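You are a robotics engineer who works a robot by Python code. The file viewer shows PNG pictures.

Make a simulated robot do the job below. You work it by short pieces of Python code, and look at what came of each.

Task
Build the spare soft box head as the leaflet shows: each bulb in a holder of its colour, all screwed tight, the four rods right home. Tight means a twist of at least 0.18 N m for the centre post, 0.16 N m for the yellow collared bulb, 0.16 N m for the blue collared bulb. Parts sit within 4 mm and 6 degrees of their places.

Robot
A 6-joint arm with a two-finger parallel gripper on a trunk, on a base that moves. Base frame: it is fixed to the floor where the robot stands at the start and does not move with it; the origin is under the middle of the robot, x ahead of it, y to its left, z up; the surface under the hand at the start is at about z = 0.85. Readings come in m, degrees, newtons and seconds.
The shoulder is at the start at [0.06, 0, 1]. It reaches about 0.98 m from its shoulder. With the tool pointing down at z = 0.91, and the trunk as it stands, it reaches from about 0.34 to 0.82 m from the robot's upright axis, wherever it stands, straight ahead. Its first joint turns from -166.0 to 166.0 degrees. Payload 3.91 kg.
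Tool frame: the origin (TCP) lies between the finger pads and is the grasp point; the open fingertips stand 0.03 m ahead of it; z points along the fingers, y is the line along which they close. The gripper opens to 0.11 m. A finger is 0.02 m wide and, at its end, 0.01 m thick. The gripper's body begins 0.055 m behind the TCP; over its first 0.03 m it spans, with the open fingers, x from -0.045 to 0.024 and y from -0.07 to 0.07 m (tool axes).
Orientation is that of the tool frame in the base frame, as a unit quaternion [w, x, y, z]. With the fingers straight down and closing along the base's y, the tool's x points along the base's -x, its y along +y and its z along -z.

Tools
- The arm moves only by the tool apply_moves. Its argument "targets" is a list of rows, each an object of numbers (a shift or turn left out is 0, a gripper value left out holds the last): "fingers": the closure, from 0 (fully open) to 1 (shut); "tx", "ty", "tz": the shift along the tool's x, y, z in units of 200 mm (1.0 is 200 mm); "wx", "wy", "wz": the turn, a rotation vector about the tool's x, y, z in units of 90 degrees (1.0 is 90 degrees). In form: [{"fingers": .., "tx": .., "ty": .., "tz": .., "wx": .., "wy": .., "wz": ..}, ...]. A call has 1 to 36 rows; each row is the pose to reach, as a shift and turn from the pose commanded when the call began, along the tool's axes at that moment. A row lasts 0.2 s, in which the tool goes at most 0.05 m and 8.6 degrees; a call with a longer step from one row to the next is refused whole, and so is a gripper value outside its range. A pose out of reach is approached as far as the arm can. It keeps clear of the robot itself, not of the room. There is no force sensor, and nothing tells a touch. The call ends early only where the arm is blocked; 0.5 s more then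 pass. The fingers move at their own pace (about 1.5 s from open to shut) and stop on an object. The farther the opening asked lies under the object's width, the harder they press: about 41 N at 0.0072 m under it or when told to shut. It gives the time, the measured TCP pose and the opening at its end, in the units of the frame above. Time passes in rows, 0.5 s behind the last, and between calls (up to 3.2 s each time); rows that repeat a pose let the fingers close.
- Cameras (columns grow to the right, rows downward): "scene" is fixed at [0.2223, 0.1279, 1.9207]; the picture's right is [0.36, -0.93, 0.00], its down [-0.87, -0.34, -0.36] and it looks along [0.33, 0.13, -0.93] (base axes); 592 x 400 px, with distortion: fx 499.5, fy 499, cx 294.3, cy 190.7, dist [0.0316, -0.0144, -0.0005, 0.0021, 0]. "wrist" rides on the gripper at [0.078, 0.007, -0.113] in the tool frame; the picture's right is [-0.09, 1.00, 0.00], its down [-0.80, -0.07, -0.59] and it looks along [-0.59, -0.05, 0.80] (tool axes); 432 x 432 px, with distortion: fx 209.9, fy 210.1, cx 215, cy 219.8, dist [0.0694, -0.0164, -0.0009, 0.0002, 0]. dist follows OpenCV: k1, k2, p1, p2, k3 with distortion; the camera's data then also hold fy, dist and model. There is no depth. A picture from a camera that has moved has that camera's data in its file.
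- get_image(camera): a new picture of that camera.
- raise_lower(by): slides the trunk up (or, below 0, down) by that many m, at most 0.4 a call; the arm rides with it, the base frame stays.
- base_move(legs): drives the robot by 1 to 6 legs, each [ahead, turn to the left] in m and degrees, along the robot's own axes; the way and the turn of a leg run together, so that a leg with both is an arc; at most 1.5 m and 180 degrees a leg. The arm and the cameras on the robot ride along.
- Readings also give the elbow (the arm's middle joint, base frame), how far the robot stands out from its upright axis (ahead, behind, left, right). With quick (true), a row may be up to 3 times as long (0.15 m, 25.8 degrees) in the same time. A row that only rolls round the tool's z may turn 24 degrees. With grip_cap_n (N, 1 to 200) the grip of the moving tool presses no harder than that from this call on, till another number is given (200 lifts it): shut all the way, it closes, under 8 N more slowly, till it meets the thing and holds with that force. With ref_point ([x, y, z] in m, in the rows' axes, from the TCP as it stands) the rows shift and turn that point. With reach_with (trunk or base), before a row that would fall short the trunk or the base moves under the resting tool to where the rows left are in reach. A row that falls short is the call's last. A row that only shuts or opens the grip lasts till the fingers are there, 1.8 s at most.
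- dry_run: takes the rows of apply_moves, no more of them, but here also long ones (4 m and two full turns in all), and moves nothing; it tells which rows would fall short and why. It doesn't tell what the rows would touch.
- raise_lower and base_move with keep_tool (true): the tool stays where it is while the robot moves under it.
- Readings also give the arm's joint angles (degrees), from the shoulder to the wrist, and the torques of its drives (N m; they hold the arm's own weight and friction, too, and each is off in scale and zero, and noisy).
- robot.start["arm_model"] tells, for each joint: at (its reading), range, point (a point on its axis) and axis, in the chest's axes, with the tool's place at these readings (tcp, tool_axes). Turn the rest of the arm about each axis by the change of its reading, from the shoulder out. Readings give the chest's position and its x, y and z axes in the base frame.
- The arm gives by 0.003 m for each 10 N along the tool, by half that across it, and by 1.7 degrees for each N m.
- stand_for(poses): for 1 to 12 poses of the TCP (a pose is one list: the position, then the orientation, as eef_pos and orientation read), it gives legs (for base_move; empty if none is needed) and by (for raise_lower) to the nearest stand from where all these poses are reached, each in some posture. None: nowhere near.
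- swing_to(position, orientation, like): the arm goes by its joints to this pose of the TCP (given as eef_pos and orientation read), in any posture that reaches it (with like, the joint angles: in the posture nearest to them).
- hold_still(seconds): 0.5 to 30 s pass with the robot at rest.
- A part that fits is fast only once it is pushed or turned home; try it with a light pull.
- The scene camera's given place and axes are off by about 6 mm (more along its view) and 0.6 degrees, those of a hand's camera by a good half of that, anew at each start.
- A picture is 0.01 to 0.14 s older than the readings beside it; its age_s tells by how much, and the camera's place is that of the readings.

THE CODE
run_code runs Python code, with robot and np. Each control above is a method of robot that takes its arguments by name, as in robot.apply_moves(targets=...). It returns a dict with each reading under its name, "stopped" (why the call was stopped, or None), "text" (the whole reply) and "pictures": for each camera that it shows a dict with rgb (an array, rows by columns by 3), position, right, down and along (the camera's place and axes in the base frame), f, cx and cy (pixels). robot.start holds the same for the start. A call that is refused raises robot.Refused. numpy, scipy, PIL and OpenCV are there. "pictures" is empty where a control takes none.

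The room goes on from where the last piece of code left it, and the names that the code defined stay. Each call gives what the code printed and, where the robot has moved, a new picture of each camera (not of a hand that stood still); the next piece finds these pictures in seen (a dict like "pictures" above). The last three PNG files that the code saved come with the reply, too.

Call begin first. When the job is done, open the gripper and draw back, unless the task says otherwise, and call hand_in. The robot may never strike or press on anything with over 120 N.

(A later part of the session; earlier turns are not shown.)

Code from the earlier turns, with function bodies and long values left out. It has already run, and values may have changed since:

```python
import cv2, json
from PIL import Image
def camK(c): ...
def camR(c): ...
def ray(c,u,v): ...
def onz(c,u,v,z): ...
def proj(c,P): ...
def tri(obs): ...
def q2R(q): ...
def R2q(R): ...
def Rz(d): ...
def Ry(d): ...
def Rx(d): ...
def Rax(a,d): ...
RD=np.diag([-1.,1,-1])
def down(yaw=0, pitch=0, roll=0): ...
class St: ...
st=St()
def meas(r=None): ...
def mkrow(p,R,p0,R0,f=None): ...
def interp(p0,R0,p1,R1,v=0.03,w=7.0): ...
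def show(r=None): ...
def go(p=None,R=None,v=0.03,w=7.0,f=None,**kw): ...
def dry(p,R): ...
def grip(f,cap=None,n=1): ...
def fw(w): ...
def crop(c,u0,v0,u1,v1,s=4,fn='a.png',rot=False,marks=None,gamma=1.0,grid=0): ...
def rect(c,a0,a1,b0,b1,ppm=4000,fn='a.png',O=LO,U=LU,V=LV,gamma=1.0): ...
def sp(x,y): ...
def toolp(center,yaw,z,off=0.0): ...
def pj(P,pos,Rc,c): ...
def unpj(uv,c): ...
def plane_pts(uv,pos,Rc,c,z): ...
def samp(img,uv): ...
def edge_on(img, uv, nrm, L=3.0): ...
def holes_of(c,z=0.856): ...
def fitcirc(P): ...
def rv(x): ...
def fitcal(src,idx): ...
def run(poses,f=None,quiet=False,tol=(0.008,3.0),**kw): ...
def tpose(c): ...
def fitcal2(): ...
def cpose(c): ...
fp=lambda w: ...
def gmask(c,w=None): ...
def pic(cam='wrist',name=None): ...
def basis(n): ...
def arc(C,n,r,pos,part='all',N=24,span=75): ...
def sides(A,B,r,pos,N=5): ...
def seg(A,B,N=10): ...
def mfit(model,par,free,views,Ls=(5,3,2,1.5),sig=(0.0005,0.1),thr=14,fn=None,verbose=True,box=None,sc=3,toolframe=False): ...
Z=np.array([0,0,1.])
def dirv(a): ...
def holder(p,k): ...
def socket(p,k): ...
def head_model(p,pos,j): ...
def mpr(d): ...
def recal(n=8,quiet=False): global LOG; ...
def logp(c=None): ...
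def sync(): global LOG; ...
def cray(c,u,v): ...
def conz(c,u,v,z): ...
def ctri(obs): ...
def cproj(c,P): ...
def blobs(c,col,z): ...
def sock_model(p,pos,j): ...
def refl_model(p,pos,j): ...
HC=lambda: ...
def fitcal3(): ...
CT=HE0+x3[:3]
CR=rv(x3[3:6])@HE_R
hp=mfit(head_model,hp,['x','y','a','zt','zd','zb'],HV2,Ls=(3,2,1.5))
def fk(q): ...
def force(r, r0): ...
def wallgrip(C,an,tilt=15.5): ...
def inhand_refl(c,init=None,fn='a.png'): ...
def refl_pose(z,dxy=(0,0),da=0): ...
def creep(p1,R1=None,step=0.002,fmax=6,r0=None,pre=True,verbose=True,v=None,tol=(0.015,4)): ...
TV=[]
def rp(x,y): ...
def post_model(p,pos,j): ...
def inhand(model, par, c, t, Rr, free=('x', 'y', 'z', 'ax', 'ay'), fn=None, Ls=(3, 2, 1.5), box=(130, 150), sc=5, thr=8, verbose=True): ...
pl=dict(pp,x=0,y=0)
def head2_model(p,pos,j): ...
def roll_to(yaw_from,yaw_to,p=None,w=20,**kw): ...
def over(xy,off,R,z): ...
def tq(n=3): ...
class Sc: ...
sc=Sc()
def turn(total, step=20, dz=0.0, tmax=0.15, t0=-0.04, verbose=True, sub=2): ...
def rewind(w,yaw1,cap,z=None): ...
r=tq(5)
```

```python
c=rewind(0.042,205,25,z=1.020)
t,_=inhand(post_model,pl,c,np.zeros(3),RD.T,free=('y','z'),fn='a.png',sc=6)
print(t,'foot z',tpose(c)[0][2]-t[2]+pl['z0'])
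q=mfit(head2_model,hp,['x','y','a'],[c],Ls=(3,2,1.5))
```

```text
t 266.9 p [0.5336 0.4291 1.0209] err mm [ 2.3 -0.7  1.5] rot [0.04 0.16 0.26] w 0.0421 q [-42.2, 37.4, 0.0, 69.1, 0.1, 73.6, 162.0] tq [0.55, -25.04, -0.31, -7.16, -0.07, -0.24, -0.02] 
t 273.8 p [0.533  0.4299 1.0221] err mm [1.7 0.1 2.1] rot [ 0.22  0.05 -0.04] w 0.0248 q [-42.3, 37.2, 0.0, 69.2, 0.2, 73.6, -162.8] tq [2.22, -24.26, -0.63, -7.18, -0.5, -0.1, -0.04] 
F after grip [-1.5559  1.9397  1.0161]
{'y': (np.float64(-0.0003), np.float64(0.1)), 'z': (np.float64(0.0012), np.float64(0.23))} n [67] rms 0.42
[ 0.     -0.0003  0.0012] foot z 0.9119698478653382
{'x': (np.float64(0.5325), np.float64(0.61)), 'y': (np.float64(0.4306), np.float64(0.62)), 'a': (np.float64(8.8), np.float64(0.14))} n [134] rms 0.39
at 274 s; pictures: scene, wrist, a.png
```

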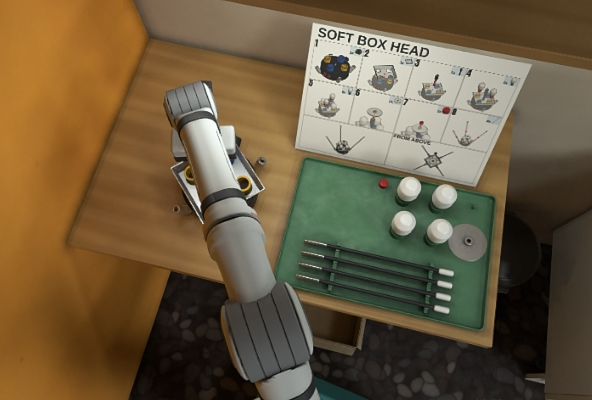

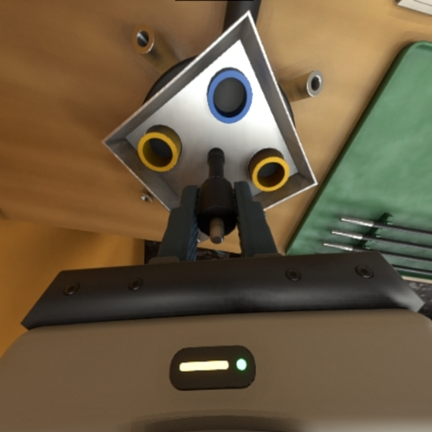

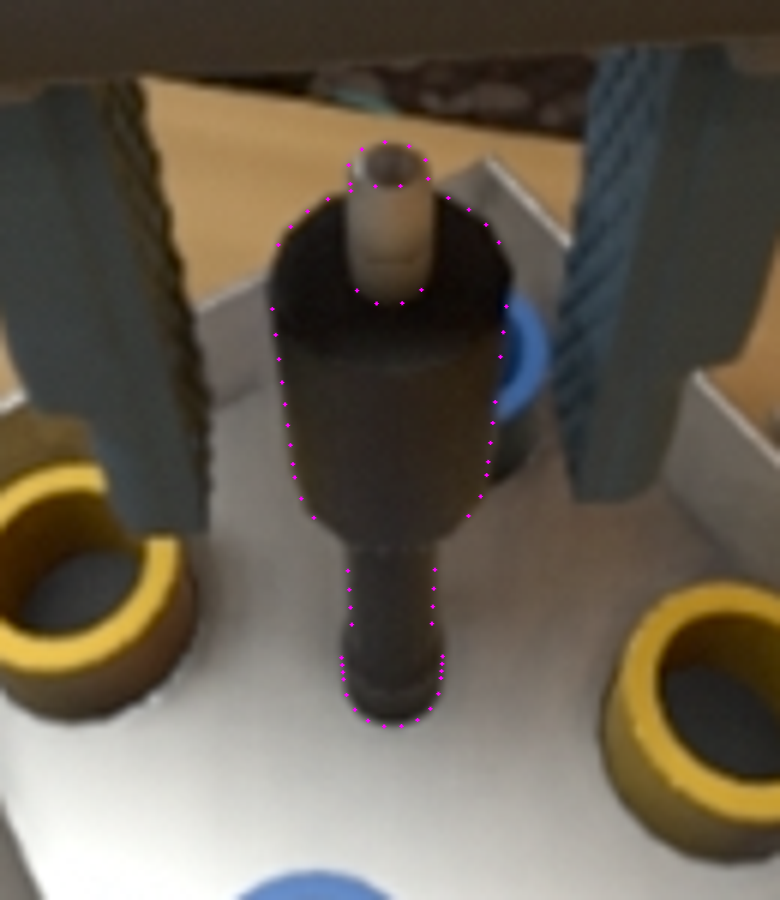

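```python
print('t7 baseline',sc.r0['joint torques'][6])
sc.z-=0.001
print(turn(325,step=13,dz=-0.0013,tmax=0.14,t0=-0.03,sub=1))
r=tq(5); print(r['joint torques'])
```

```text
t7 baseline -0.015
yaw 192 q7 -149.9 z 1.0221 ez 3.2 F [-3.1 -0.9  2.2] t7 0.0 w 0.0248 lag 0.17
yaw 179 q7 -137.2 z 1.0220 ez 3.1 F [-3.5  1.5  2.1] t7 0.0 w 0.0248 lag 0.43
yaw 166 q7 -123.9 z 1.0220 ez 3.2 F [-3.9  1.3  1.9] t7 0.01 w 0.0248 lag 0.11
yaw 153 q7 -110.8 z 1.0220 ez 3.2 F [-1.5  2.3  2.7] t7 0.0 w 0.0248 lag 0.18
yaw 140 q7 -97.9 z 1.0219 ez 3.2 F [-1.1  2.7  4.6] t7 0.0 w 0.0248 lag 0.12
yaw 127 q7 -85.1 z 1.0222 ez 3.5 F [-1.2  2.6  4. ] t7 -0.01 w 0.0248 lag 0.28
yaw 114 q7 -71.8 z 1.0221 ez 3.5 F [-1.   2.5  4.4] t7 0.03 w 0.0248 lag 0.08
yaw 101 q7 -58.7 z 1.0221 ez 3.5 F [-1.3  2.4  5.1] t7 0.02 w 0.0248 lag 0.03
yaw 88 q7 -45.6 z 1.0220 ez 3.5 F [-1.3  2.3  2. ] t7 -0.02 w 0.0248 lag -0.11
yaw 75 q7 -32.7 z 1.0220 ez 3.5 F [-0.9  0.4  4.4] t7 0.0 w 0.0248 lag 0.14
yaw 62 q7 -19.9 z 1.0220 ez 3.6 F [-0.2  0.3  2.7] t7 0.15 w 0.0248 lag 0.26
False
[0.8939999999999999, -23.098000000000003, -0.6880000000000001, -6.363999999999999, -0.11800000000000002, -0.18400000000000002, 0.013999999999999999]
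at 282 s; pictures: scene, wrist
```

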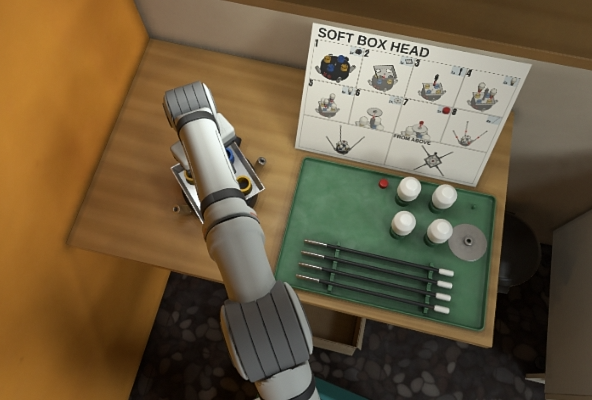

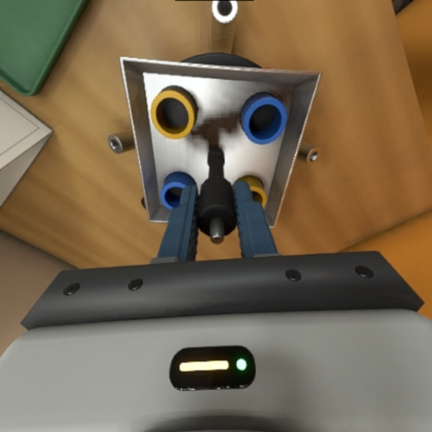

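```python
def tqs(n=3):
    return [robot.apply_moves(targets=[dict(tx=0.0)])['joint torques'][6] for i in range(n)]
for i in range(6):
    turn(5,step=5,sub=1,tmax=9); t=tqs(3); print('   ',t)
    if np.mean(t)>0.2: break
c=pic(); q=mfit(head2_model,hp,['x','y','a'],[c],Ls=(4,3,2,1.5))
```

```text
yaw 57 q7 -15.1 z 1.0220 ez 3.6 F [2.2 1.7 4. ] t7 0.15 w 0.0248 lag 0.49
    [0.05, 0.06, 0.03]
yaw 52 q7 -10.0 z 1.0220 ez 3.6 F [1.7 3.4 4.2] t7 0.1 w 0.0248 lag 0.31
    [0.0, 0.09, 0.04]
yaw 47 q7 -5.3 z 1.0219 ez 3.5 F [1.5 3.6 4.8] t7 0.13 w 0.0248 lag 0.65
    [0.14, 0.13, 0.09]
yaw 42 q7 -0.1 z 1.0220 ez 3.6 F [-0.8  2.1  5.1] t7 0.1 w 0.0248 lag 0.45
    [0.14, 0.06, 0.02]
yaw 37 q7 4.5 z 1.0220 ez 3.6 F [-1.3  2.1  4.9] t7 0.18 w 0.0248 lag 0.92
    [0.21, 0.08, 0.09]
yaw 32 q7 9.6 z 1.0220 ez 3.6 F [-1.   2.2  4.9] t7 0.18 w 0.0248 lag 0.63
    [0.15, 0.1, 0.06]
{'x': (np.float64(0.5316), np.float64(0.61)), 'y': (np.float64(0.429), np.float64(0.62)), 'a': (np.float64(8.86), np.float64(0.15))} n [120] rms 0.33
at 291 s; pictures: scene, wrist
```

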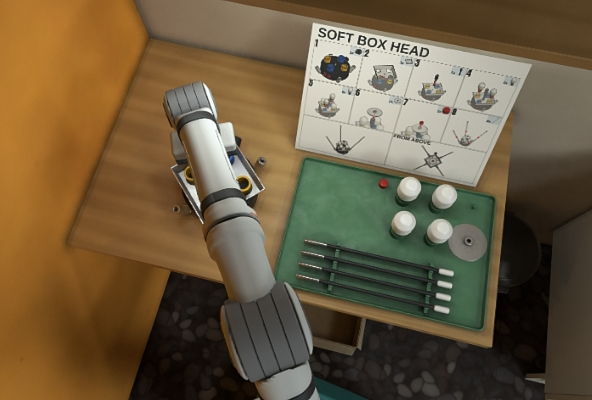

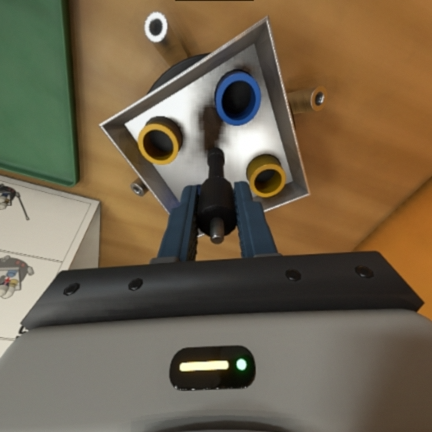

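```python
c0=c
for i in range(5):
    turn(5,step=5,sub=1,tmax=9); t0=st.last['joint torques'][6]; t=tqs(2); print('   ',t)
    c=pic(); q=mfit(head2_model,hp,['x','y','a'],[c],Ls=(4,3,2,1.5))
    if np.mean([t0,t[0]])>0.27 or abs(q['a']-8.9)>1: break
a=crop(c0,185,180,250,255,10,None,True,gamma=0.6); b=crop(c,185,180,250,255,10,None,True,gamma=0.6); Image.fromarray(np.hstack([a,b])).save('a.png')
```

```text
yaw 27 q7 14.7 z 1.0220 ez 3.6 F [1.9 3.7 5. ] t7 0.12 w 0.0251 lag 0.54
    [0.2, 0.09]
{'x': (np.float64(0.5319), np.float64(0.61)), 'y': (np.float64(0.4288), np.float64(0.62)), 'a': (np.float64(8.84), np.float64(0.14))} n [131] rms 0.37
yaw 22 q7 19.7 z 1.0220 ez 3.6 F [-0.4  0.5  4.9] t7 0.16 w 0.0249 lag 0.73
    [0.16, 0.18]
{'x': (np.float64(0.5319), np.float64(0.61)), 'y': (np.float64(0.4286), np.float64(0.62)), 'a': (np.float64(8.93), np.float64(0.14))} n [128] rms 0.34
yaw 17 q7 24.6 z 1.0220 ez 3.6 F [2.2 1.4 4.9] t7 0.19 w 0.0251 lag 0.83
    [0.16, 0.12]
{'x': (np.float64(0.5318), np.float64(0.61)), 'y': (np.float64(0.4298), np.float64(0.62)), 'a': (np.float64(9.03), np.float64(0.14))} n [133] rms 0.36
yaw 12 q7 29.4 z 1.0220 ez 3.6 F [-0.1  0.4  4.8] t7 0.21 w 0.025 lag 0.86
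    [0.18, 0.13]
{'x': (np.float64(0.5318), np.float64(0.61)), 'y': (np.float64(0.4293), np.float64(0.62)), 'a': (np.float64(8.83), np.float64(0.14))} n [131] rms 0.34
yaw 7 q7 34.8 z 1.0220 ez 3.6 F [-0.3  0.1  4.7] t7 0.23 w 0.025 lag 0.68
    [0.2, 0.08]
{'x': (np.float64(0.5321), np.float64(0.61)), 'y': (np.float64(0.4296), np.float64(0.62)), 'a': (np.float64(8.88), np.float64(0.14))} n [133] rms 0.39
at 296 s; pictures: scene, wrist, a.png
```

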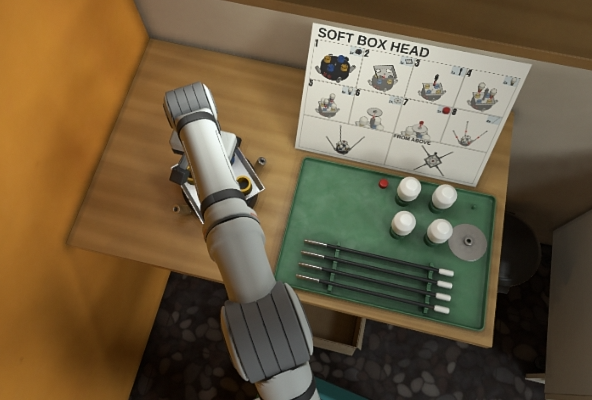

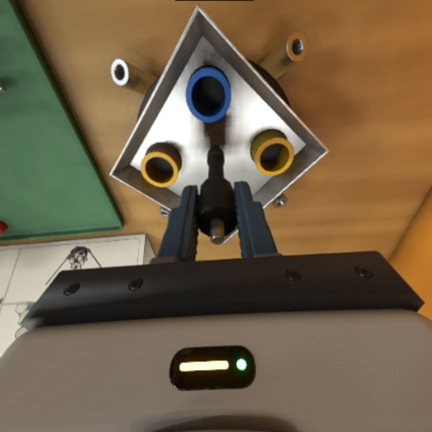

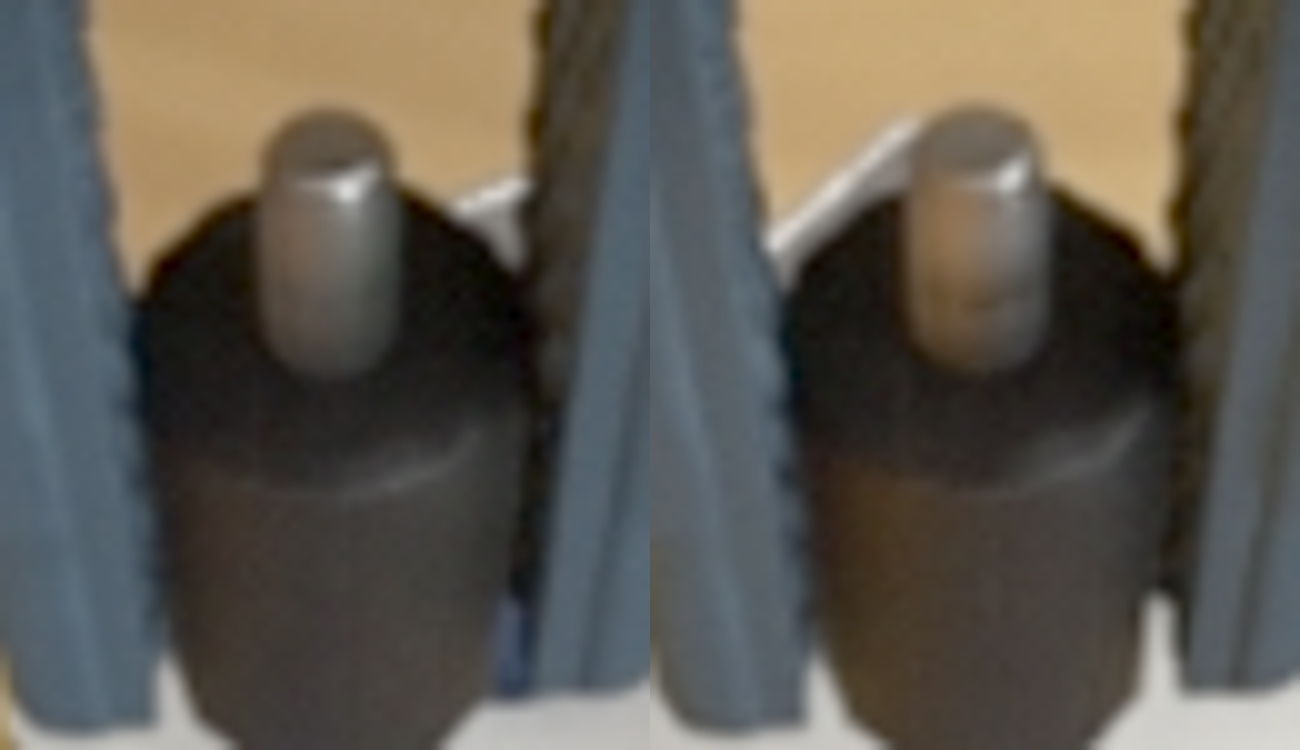

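```python
grip(1.0,cap=200,n=2)
for i in range(6):
    turn(4,step=4,sub=1,tmax=9); t0=st.last['joint torques'][6]; t=tqs(2); print('   ',t)
    c=pic(); q=mfit(head2_model,hp,['x','y','a'],[c],Ls=(4,3,2,1.5))
    if np.mean([t0,t[0]])>0.27 or abs(q['a']-8.9)>0.8: break
```

```text
t 296.8 p [0.5324 0.4288 1.022 ] err mm [ 1.1 -1.   3.6] rot [ 0.14 -0.34  0.22] w 0.0251 q [-42.4, 37.1, 0.0, 69.4, -0.2, 73.1, 35.1] tq [0.95, -21.66, -0.57, -5.91, -0.11, -0.06, -0.06] 
yaw 3 q7 38.4 z 1.0220 ez 3.6 F [-0.6  1.9  4.3] t7 0.27 w 0.0251 lag 0.78
    [0.18, 0.11]
{'x': (np.float64(0.5322), np.float64(0.61)), 'y': (np.float64(0.4292), np.float64(0.62)), 'a': (np.float64(8.81), np.float64(0.14))} n [135] rms 0.41
yaw -1 q7 42.7 z 1.0220 ez 3.6 F [-1.  -0.2  5.1] t7 0.27 w 0.0251 lag 0.66
    [0.23, 0.15]
{'x': (np.float64(0.5317), np.float64(0.61)), 'y': (np.float64(0.4295), np.float64(0.62)), 'a': (np.float64(8.9), np.float64(0.14))} n [134] rms 0.39
yaw -5 q7 46.7 z 1.0219 ez 3.5 F [-0.7  2.4  4.5] t7 0.25 w 0.0251 lag 0.64
    [0.21, 0.17]
{'x': (np.float64(0.5322), np.float64(0.61)), 'y': (np.float64(0.4296), np.float64(0.62)), 'a': (np.float64(8.91), np.float64(0.14))} n [129] rms 0.36
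yaw -9 q7 50.7 z 1.0219 ez 3.5 F [0.1 1.2 4.6] t7 0.29 w 0.0251 lag 0.74
    [0.24, 0.2]
{'x': (np.float64(0.5318), np.float64(0.61)), 'y': (np.float64(0.4297), np.float64(0.62)), 'a': (np.float64(8.92), np.float64(0.15))} n [119] rms 0.33
yaw -13 q7 54.4 z 1.0219 ez 3.5 F [-0.2  0.5  4.5] t7 0.32 w 0.0251 lag 0.94
    [0.22, 0.18]
{'x': (np.float64(0.5317), np.float64(0.61)), 'y': (np.float64(0.4295), np.float64(0.62)), 'a': (np.float64(8.86), np.float64(0.15))} n [112] rms 0.34
yaw -17 q7 58.5 z 1.0219 ez 3.5 F [0.1 0.6 4.8] t7 0.37 w 0.0251 lag 0.90
    [0.25, 0.15]
{'x': (np.float64(0.5319), np.float64(0.61)), 'y': (np.float64(0.429), np.float64(0.63)), 'a': (np.float64(8.93), np.float64(0.15))} n [110] rms 0.38
at 303 s; pictures: scene, wrist
```

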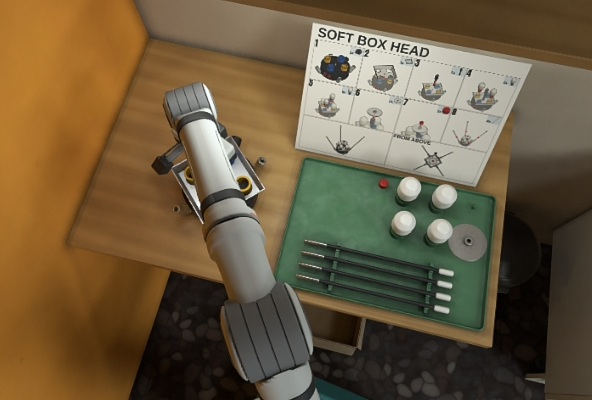

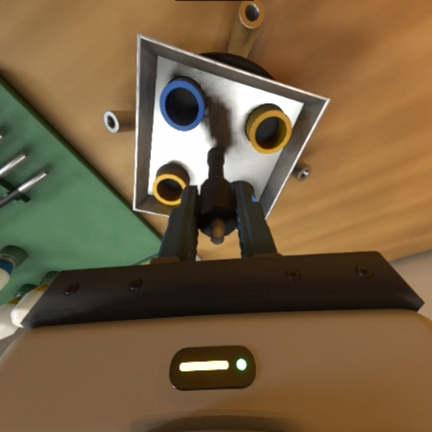

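```python
grip(fw(0.045))
go(st.p+Z*0.07,v=0.02); logp()
go([0.60,0.15,1.08],down(-40),f=0.0)
BV=[]
for p,yaw,pit in [([0.635,0.04,1.02],-82,15),([0.64,0.0,1.02],-30,10),([0.64,0.0,1.02],30,10),([0.63,-0.03,1.02],98,15)]:
    go(p,down(yaw,pit),quiet=True); c=pic(); logp(c); BV.append(c)
recal(4)
ims=[crop(c,60,10,380,260,2.7,None,True) for c in BV]
Image.fromarray(np.vstack([np.hstack(ims[:2]),np.hstack(ims[2:])])).save('a.png')
```

```text
t 304.2 p [0.5332 0.4287 1.0199] err mm [ 1.9 -1.1  1.5] rot [ 0.08 -0.24  0.2 ] w 0.0446 q [-42.3, 37.2, 0.0, 69.4, -0.1, 73.1, 59.2] tq [0.51, -24.6, -0.53, -7.4, 0.03, -0.29, -0.04] 
t 305.4 p [0.5318 0.4288 1.09  ] err mm [ 0.5 -1.   1.6] rot [ 0.08 -0.24  0.2 ] w 0.0446 q [-42.3, 35.8, 0.0, 60.9, -0.1, 83.1, 59.1] tq [0.83, -24.3, -0.53, -7.4, -0.05, -0.16, -0.03] 
t 307.9 p [0.6005 0.1504 1.0827] err mm [0.5 0.4 2.7] rot [0.51 0.06 0.38] w 0.1102 q [-15.3, 23.4, 0.0, 82.5, 0.4, 74.0, 54.8] tq [0.25, -19.94, -0.63, -7.85, -0.1, -0.08, 0.01] 
recal 4 [ 1.8 -0.5 -0.3] [ 0.12 -0.09  0.23]
at 316 s; pictures: scene, wrist, a.png
```

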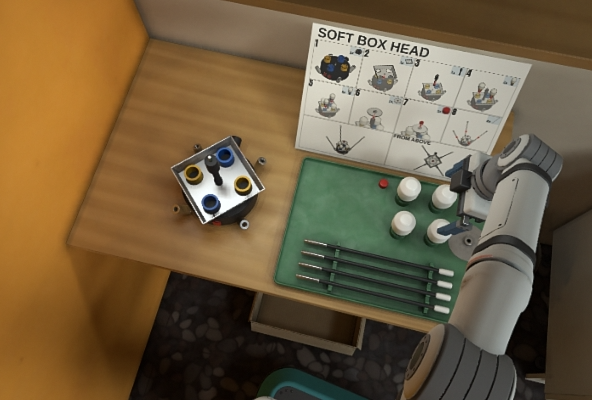

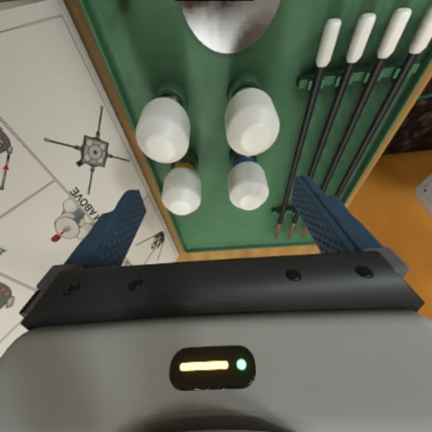

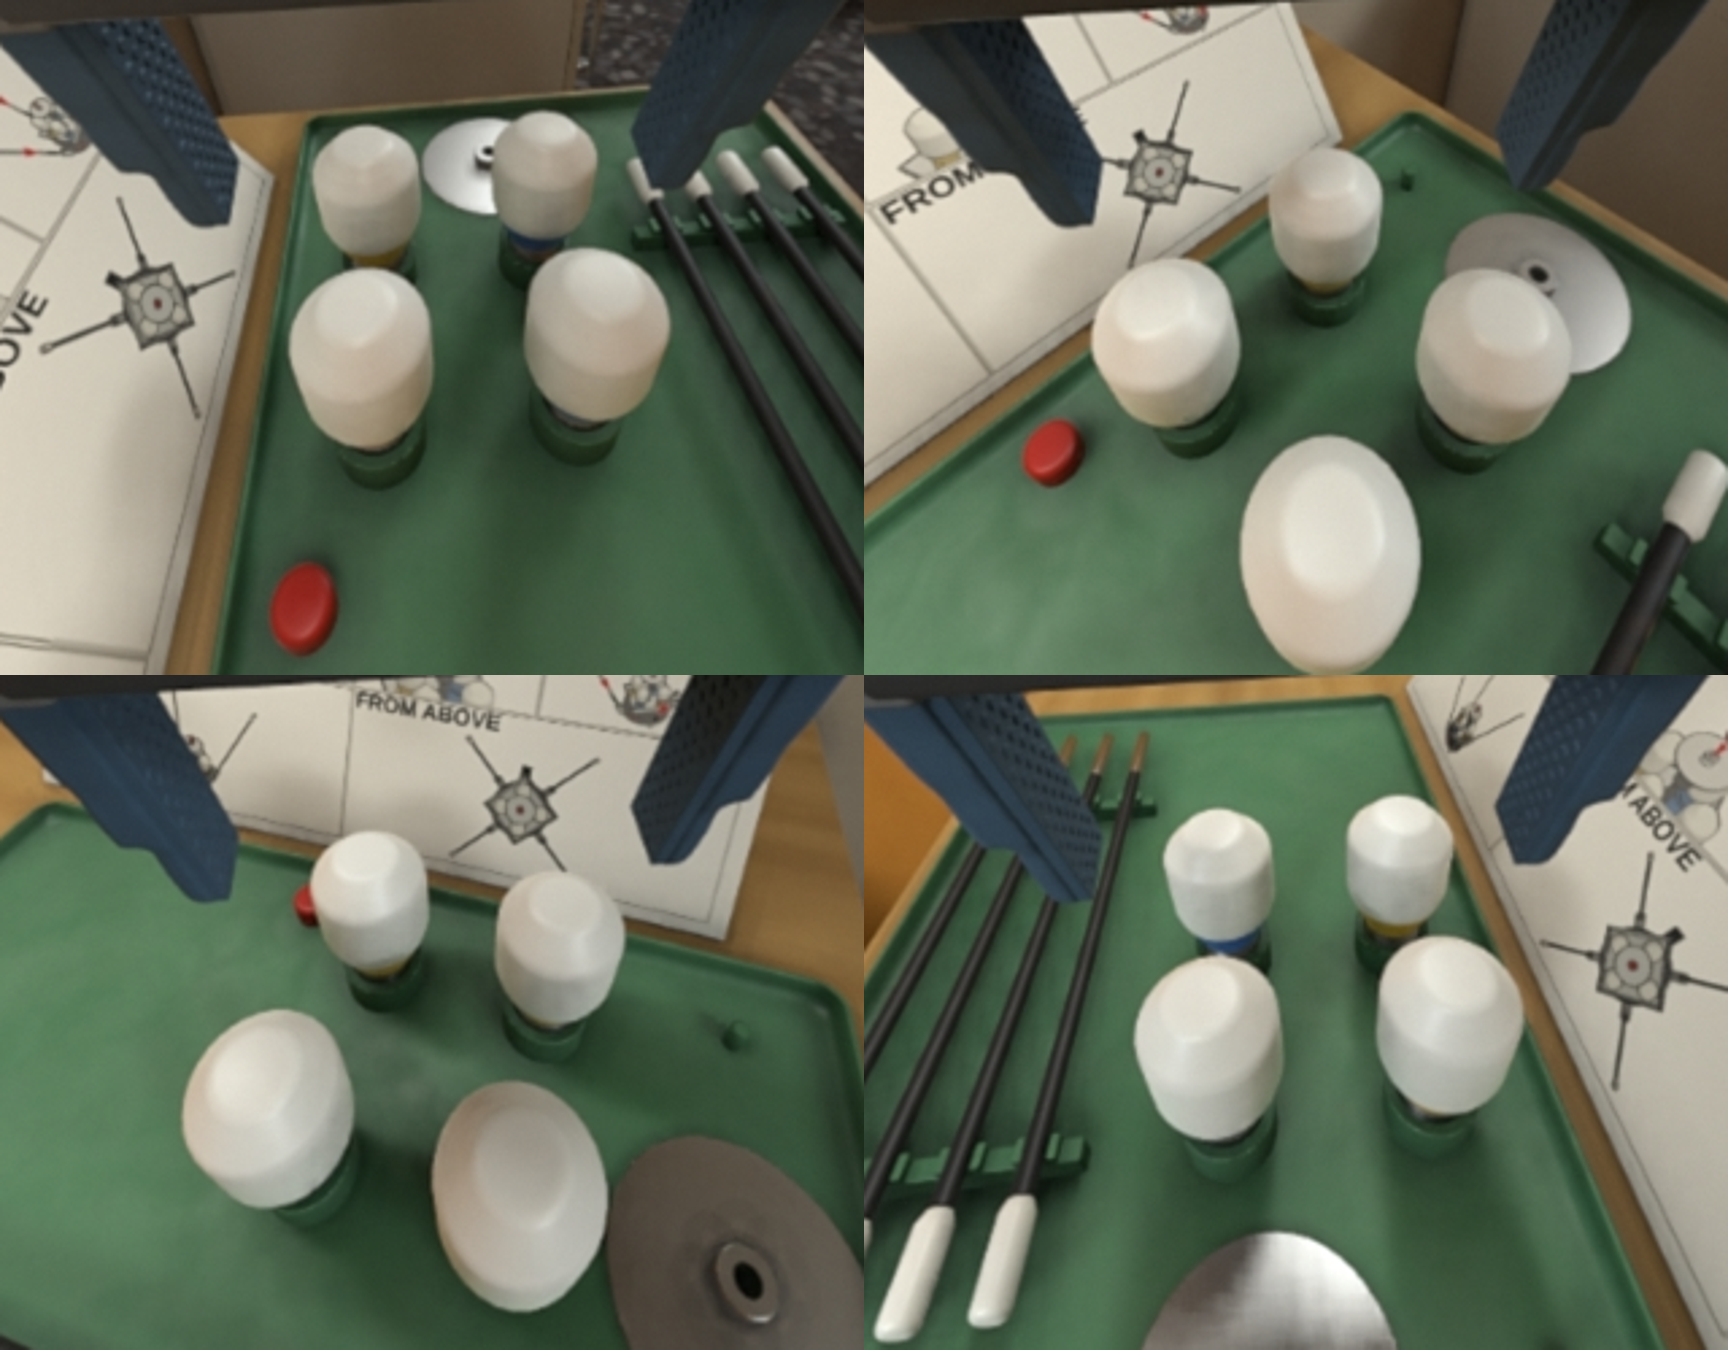

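```python
_t=np.linspace(0,2*np.pi,240,endpoint=False); _U=np.c_[np.cos(_t),np.sin(_t),0*_t]
def hull(C,rings,pos,N=32,ang=None):
    P=np.vstack([C+Z*z+r*_U for z,r in rings]); m=C+Z*np.mean([z for z,r in rings])
    w=(m-pos)/np.linalg.norm(m-pos); a=np.cross(w,Z); a/=np.linalg.norm(a); b=np.cross(a,w)
    q=P-pos; xy=np.c_[q@a,q@b]/(q@w)[:,None]
    th=np.linspace(0,2*np.pi,N,endpoint=False)+0.1 if ang is None else np.radians(ang); D=np.c_[np.cos(th),np.sin(th)]
    i=np.argmax(xy@D.T,0); return P[i],np.outer(-D[:,1],a)+np.outer(D[:,0],b)
def bulb_one(p,C,pos):
    return [hull(C,[(p['z1'],p['r1']),(p['z2'],p['r2']),(p['z3'],p['r3'])],pos)]
BN=['Y1','Y2','B1','B2']
def bulbs_model(p,pos,j):
    cs=[]
    for n in BN: cs+=bulb_one(p,np.array([p['x'+n],p['y'+n],0]),pos)
    return cs
bp=dict(z1=0.90,r1=0.022,z2=0.926,r2=0.023,z3=0.942,r3=0.011,xY1=0.666,yY1=0.045,xY2=0.677,yY2=-0.030,xB1=0.586,yB1=0.034,xB2=0.597,yB2=-0.042)
bp=mfit(bulbs_model,bp,[k for k in bp if k[0] in 'xy']+['r2','r1'],BV+TV,Ls=(7,5,4))
bp=mfit(bulbs_model,bp,list(bp),BV+TV,Ls=(4,3,2,1.5),fn='a.png',sc=3,box=(200,220))
print(mpr(bp))
```

```text
{'xY1': (np.float64(0.666), np.float64(0.28)), 'yY1': (np.float64(0.0454), np.float64(0.27)), 'xY2': (np.float64(0.6774), np.float64(0.28)), 'yY2': (np.float64(-0.03), np.float64(0.27)), 'xB1': (np.float64(0.5875), np.float64(0.26)), 'yB1': (np.float64(0.0335), np.float64(0.26)), 'xB2': (np.float64(0.5989), np.float64(0.26)), 'yB2': (np.float64(-0.0419), np.float64(0.26)), 'r2': (np.float64(0.0232), np.float64(0.05)), 'r1': (np.float64(0.0231), np.float64(0.07))} n [128, 123, 127, 128, 126, 93, 117] rms 0.61
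{'z1': (np.float64(0.902), np.float64(0.65)), 'r1': (np.float64(0.022), np.float64(0.09)), 'z2': (np.float64(0.9334), np.float64(0.54)), 'r2': (np.float64(0.0223), np.float64(0.08)), 'z3': (np.float64(0.9439), np.float64(1.55)), 'r3': (np.float64(0.0138), np.float64(1.41)), 'xY1': (np.float64(0.6646), np.float64(0.3)), 'yY1': (np.float64(0.0445), np.float64(0.28)), 'xY2': (np.float64(0.6758), np.float64(0.31)), 'yY2': (np.float64(-0.0295), np.float64(0.26)), 'xB1': (np.float64(0.5877), np.float64(0.25)), 'yB1': (np.float64(0.0328), np.float64(0.27)), 'xB2': (np.float64(0.5989), np.float64(0.25)), 'yB2': (np.float64(-0.0413), np.float64(0.26))} n [127, 124, 127, 128, 125, 93, 117] rms 0.35
{'z1': 0.902, 'r1': 0.022, 'z2': 0.9334, 'r2': 0.0223, 'z3': 0.9439, 'r3': 0.0138, 'xY1': 0.6646, 'yY1': 0.0445, 'xY2': 0.6758, 'yY2': -0.0295, 'xB1': 0.5877, 'yB1': 0.0328, 'xB2': 0.5989, 'yB2': -0.0413}
at 316 s; pictures: a.png
```

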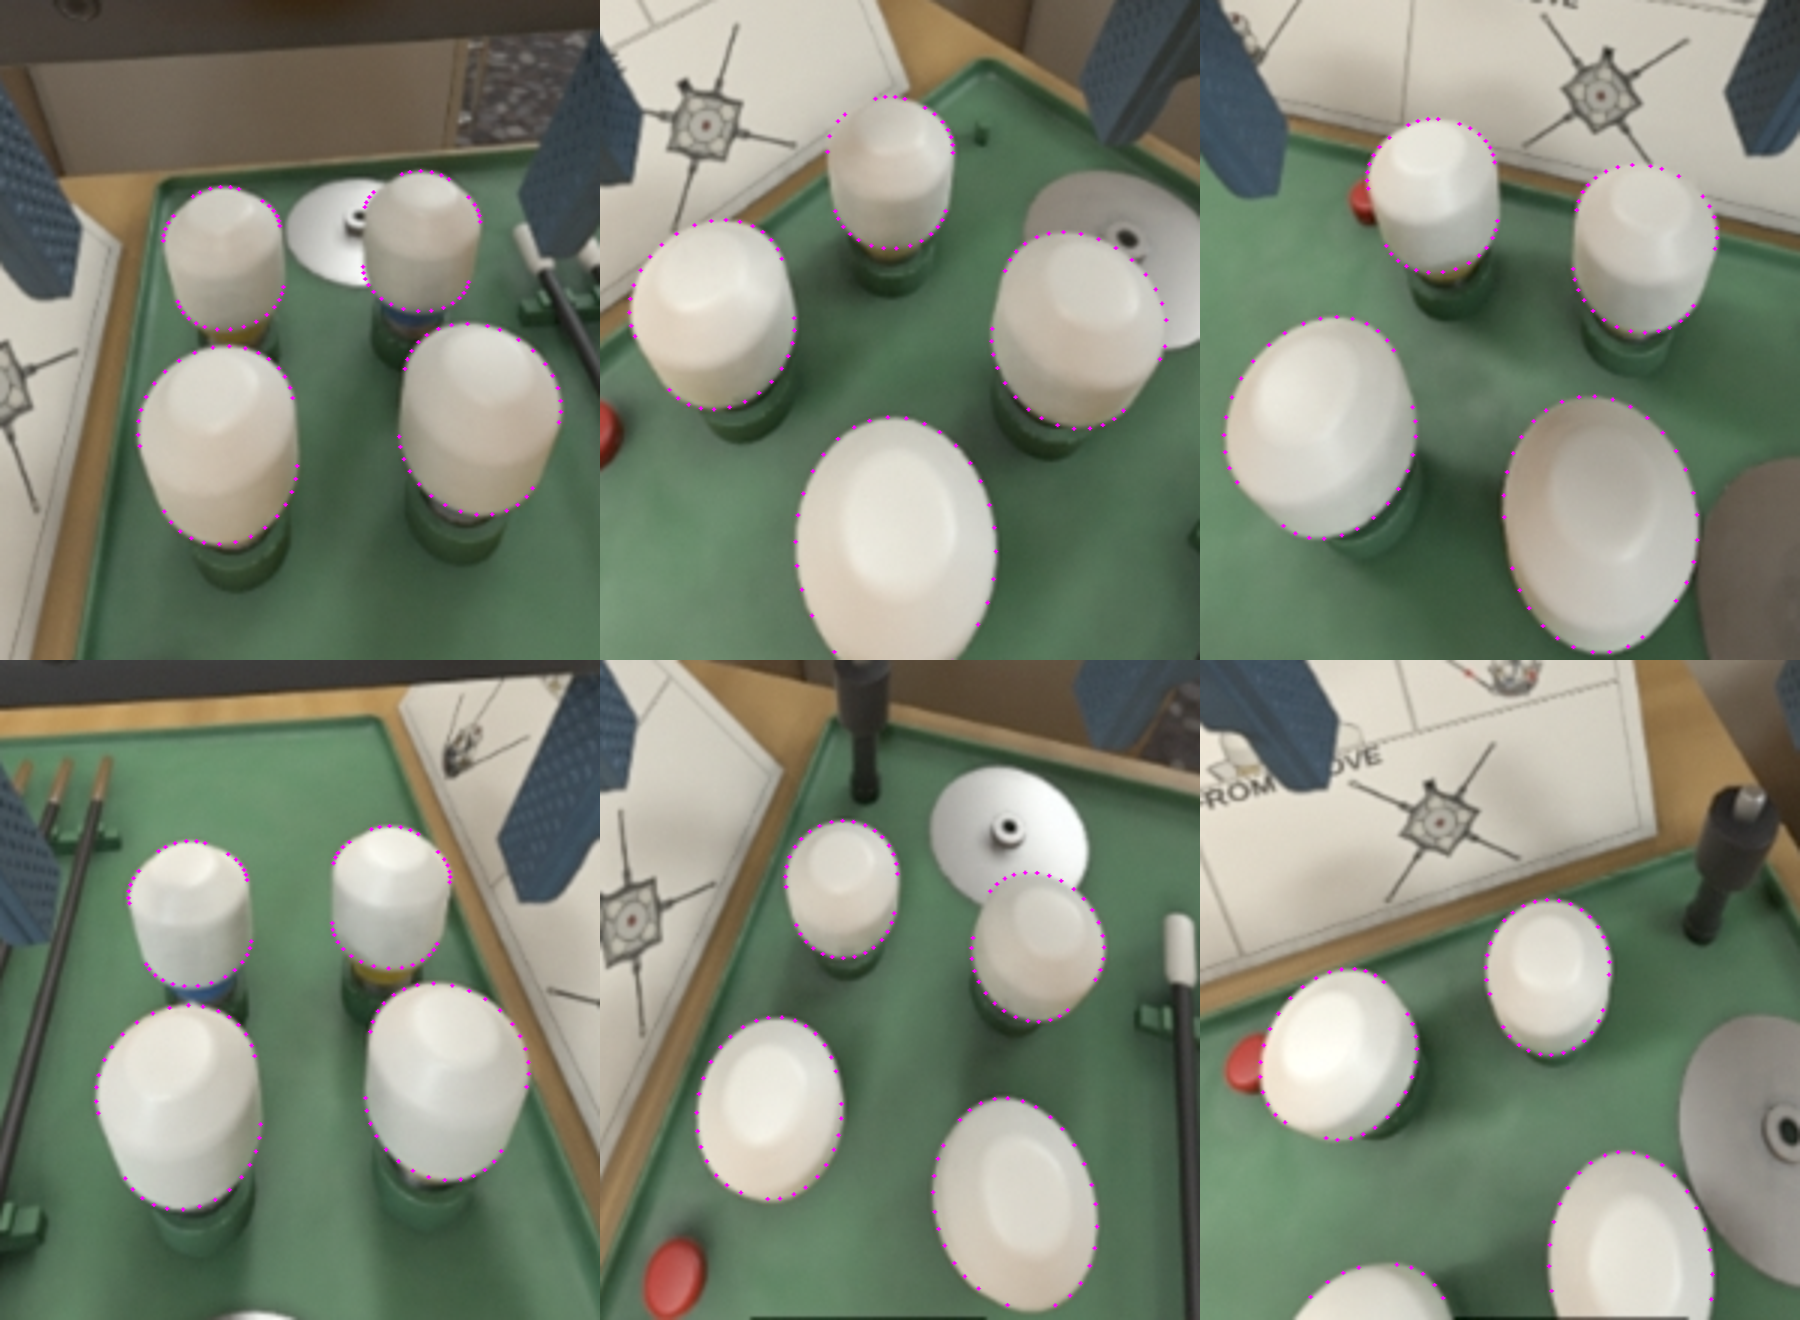

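```python
ZG=0.942
bl=dict(z1=bp['z1']-ZG,r1=bp['r1'],z2=bp['z2']-ZG,r2=bp['r2'],z3=bp['z3']-ZG,r3=bp['r3'])
def bulb_model(p,pos,j): return bulb_one(p,np.zeros(3),pos)
def pick_bulb(n,yaw=8):
    P=np.array([bp['x'+n],bp['y'+n],0])
    go(P+Z*1.01,down(yaw),f=fw(0.062)); c=pic(); logp(c)
    go(P+Z*0.985,v=0.013,quiet=True); c=pic(); logp(c); recal(4)
    go(P+Z*ZG,down(yaw),v=0.011); c=pic(); logp(c)
    t,_=inhand(bulb_model,bl,c,np.zeros(3),RD.T,free=('x','y'),fn='a.png',sc=5)
    print('by pose',tpose(c)[1].T@(P+Z*ZG-tpose(c)[0]))
    return t
t=pick_bulb('Y1')
```

```text
t 319.6 p [0.665  0.0434 1.0112] err mm [ 0.4 -1.1  1.2] rot [ 0.12 -0.11 -0.32] w 0.062 q [-4.2, 32.6, 0.0, 78.9, 0.1, 68.4, -3.6] tq [1.04, -23.76, -0.65, -6.92, -0.01, -0.26, -0.15] 
recal 4 [ 0.2 -0.2  0.7] [ 0.08 -0.03 -0.1 ]
t 321.6 p [0.6647 0.0433 0.9428] err mm [ 0.1 -1.2  0.8] rot [ 0.24 -0.1  -0.2 ] w 0.062 q [-4.1, 36.1, 0.0, 84.0, 0.1, 59.8, -3.8] tq [0.46, -24.4, -0.33, -6.61, -0.05, -0.3, -0.06] 
{'x': (np.float64(0.0002), np.float64(0.21)), 'y': (np.float64(0.0009), np.float64(0.19))} n [31] rms 0.59
by pose [0.0006 0.0004 0.0014]
at 322 s; pictures: scene, wrist, a.png
```

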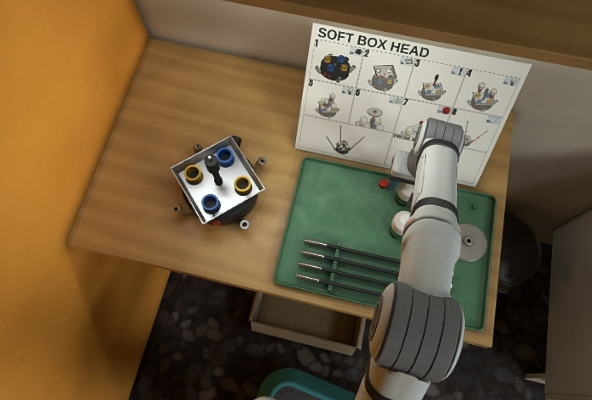

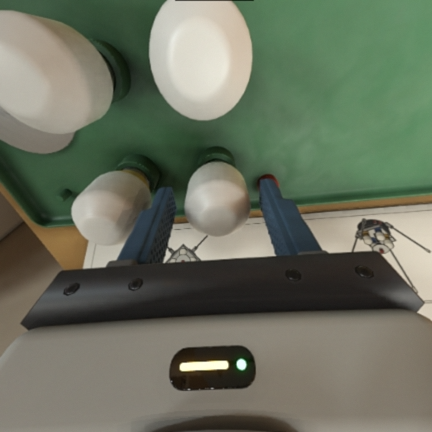

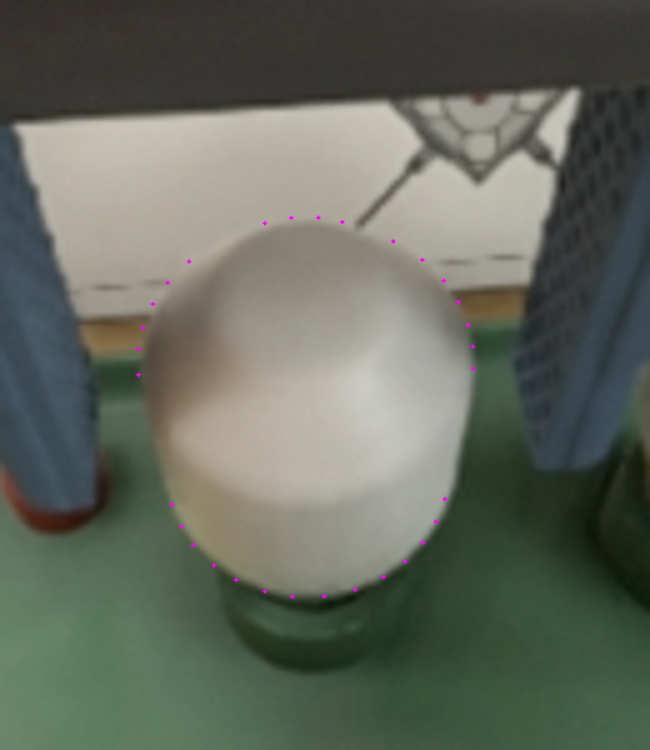

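```python
go(st.p+st.R@np.array([0.0004,0.0006,0]),quiet=True); r0=st.last
grip(1.0,cap=15,n=3)
go(st.p+Z*0.01,v=0.003); print(force(st.last,r0))
go(st.p+Z*0.035,v=0.008); print(force(st.last,r0))
c=pic(); BH=inhand(bulb_model,bl,c,np.zeros(3),RD.T,free=('x','y','z'),fn='a.png',sc=5)
s=pic('scene'); crop(s,370,140,470,240,7,'b.png')
```

```text
t 324.3 p [0.6634 0.0454 0.9437] err mm [-0.7  0.4  1.7] rot [ 0.23  0.02 -0.2 ] w 0.0441 q [-4.2, 36.0, 0.0, 84.1, 0.1, 59.8, -3.7] tq [0.46, -22.87, -0.77, -7.06, -0.05, -0.17, -0.07] 
t 325.5 p [0.6639 0.0449 0.9522] err mm [-0.2 -0.1  0.2] rot [ 0.23  0.02 -0.2 ] w 0.0441 q [-4.2, 35.4, 0.0, 83.6, 0.1, 60.9, -3.7] tq [0.43, -23.29, -0.64, -7.45, -0.05, -0.05, -0.01] 
[ 0.0033  0.085  -0.8775]
t 327.0 p [0.6642 0.0441 0.9878] err mm [ 0.1 -0.9  0.8] rot [ 0.23  0.02 -0.2 ] w 0.0441 q [-4.2, 33.5, 0.0, 81.1, 0.1, 65.3, -3.7] tq [0.67, -23.51, -0.52, -7.21, -0.04, -0.23, -0.07] 
[-0.5695  0.1633 -0.252 ]
{'x': (np.float64(-0.002), np.float64(0.38)), 'y': (np.float64(0.0001), np.float64(0.21)), 'z': (np.float64(0.0024), np.float64(0.6))} n [25] rms 0.31
at 327 s; pictures: scene, wrist, a.png, b.png
```

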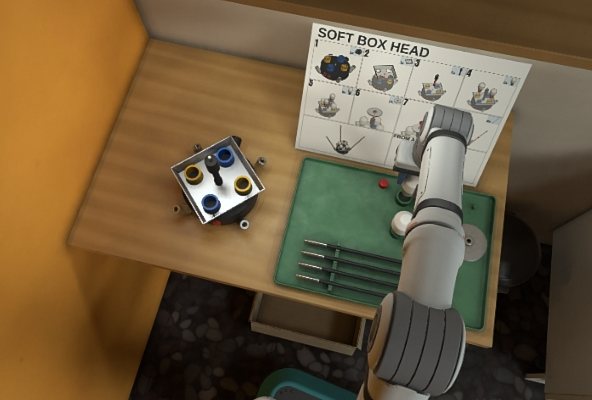

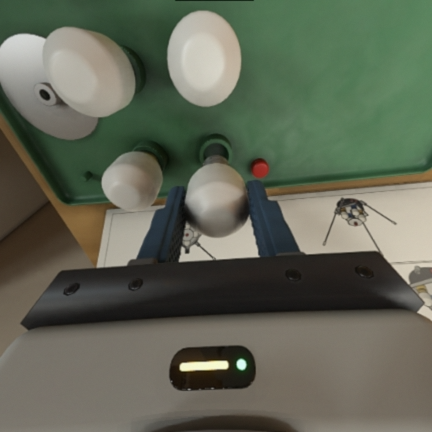

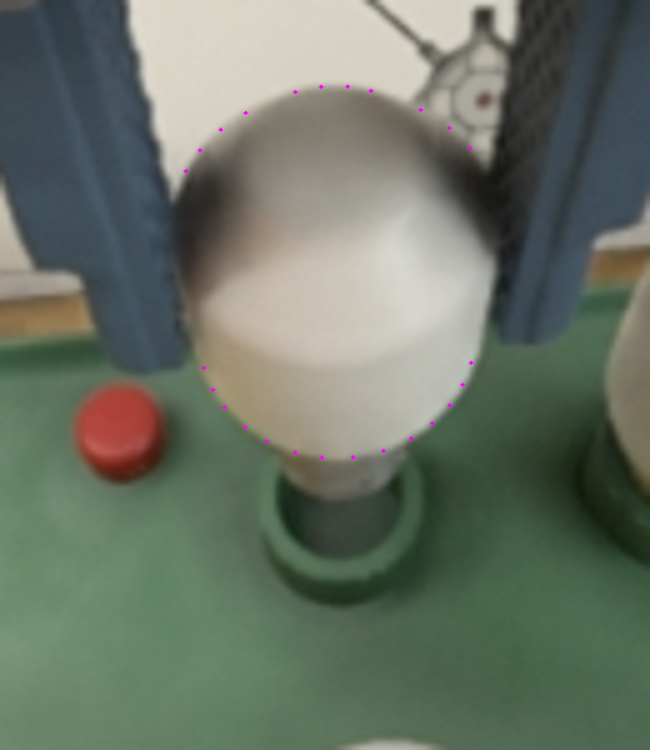

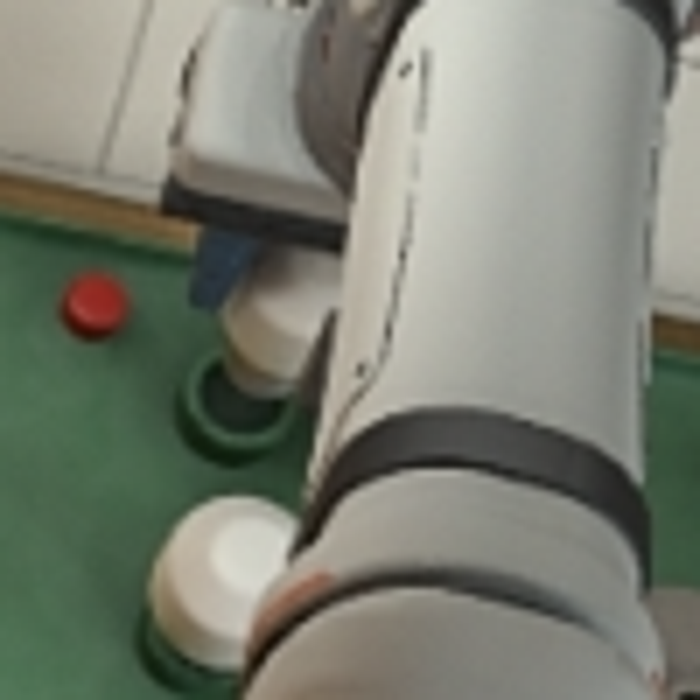

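```python
hp.update(x=0.5318,y=0.4295,a=8.9)
def phi(P): return np.degrees(np.arctan2(P[1],P[0]-0.06))
def to_holder(k,yaw0=8):
    go([st.p[0],st.p[1],1.115],v=0.025,quiet=True)
    a0=hp['a']+270; a1={3:a0,2:a0-90,1:a0-180,0:a0+90}[k]
    go(HC()+0.07*dirv(a0)+Z*1.115,down(40),quiet=True); logp()
    if k!=3: run([(HC()+0.07*dirv(a)+Z*1.115,down(40)) for a in np.linspace(a0,a1,int(abs(a1-a0)/15)+1)[1:]],quiet=True)
    H=holder(hp,k); H[2]=0
    go(H+Z*1.115,quiet=True); go(H+Z*1.06,v=0.02,quiet=True); c=pic(); logp(c); V=[c]
    y1=phi(H)+163
    roll_to(40,(40+y1)/2,quiet=True); c=pic(); logp(c); V.append(c)
    roll_to((40+y1)/2,y1,quiet=True); c=pic(); logp(c); V.append(c)
    recal(4); sc.yaw=y1
    return V
V=to_holder(1)
def bulbmask(c,centers=(),inhand=True):
    m=np.zeros((432,432),np.uint8)
    def add(P,pos,Rc): cv2.fillConvexPoly(m,cv2.convexHull(np.round(pj(P,pos,Rc,c)).astype(np.int32)),1)
    if inhand: add(np.vstack([Z*z+r*_U[::10] for z,r in [(0.0,0.02),(0.04,0.023),(0.089,0.013)]]),CT,CR)
    pos,Rc=cpose(c)
    add(np.vstack([HC()+Z*z+r*_U[::10] for z,r in [(0.912,0.009),(0.987,0.013),(1.027,0.013),(1.043,0.004)]]),pos,Rc)
    for C in centers: add(np.vstack([np.array([C[0],C[1],z])+r*_U[::10] for z,r in [(0.936,0.014),(0.96,0.0225),(0.992,0.0225),(1.004,0.013)]]),pos,Rc)
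    c['mask']=cv2.dilate(m,np.ones((5,5),np.uint8))
for c in V: bulbmask(c)
q=mfit(head2_model,hp,['x','y','a'],V,Ls=(3,2,1.5),fn='a.png',sc=2.2,box=(280,260))
```

```text
recal 4 [-0.4  0.4 -0.1] [-0.06  0.04 -0.07]
{'x': (np.float64(0.5318), np.float64(0.38)), 'y': (np.float64(0.4298), np.float64(0.38)), 'a': (np.float64(8.71), np.float64(0.08))} n [127, 132, 106] rms 0.38
at 339 s; pictures: scene, wrist, a.png
```

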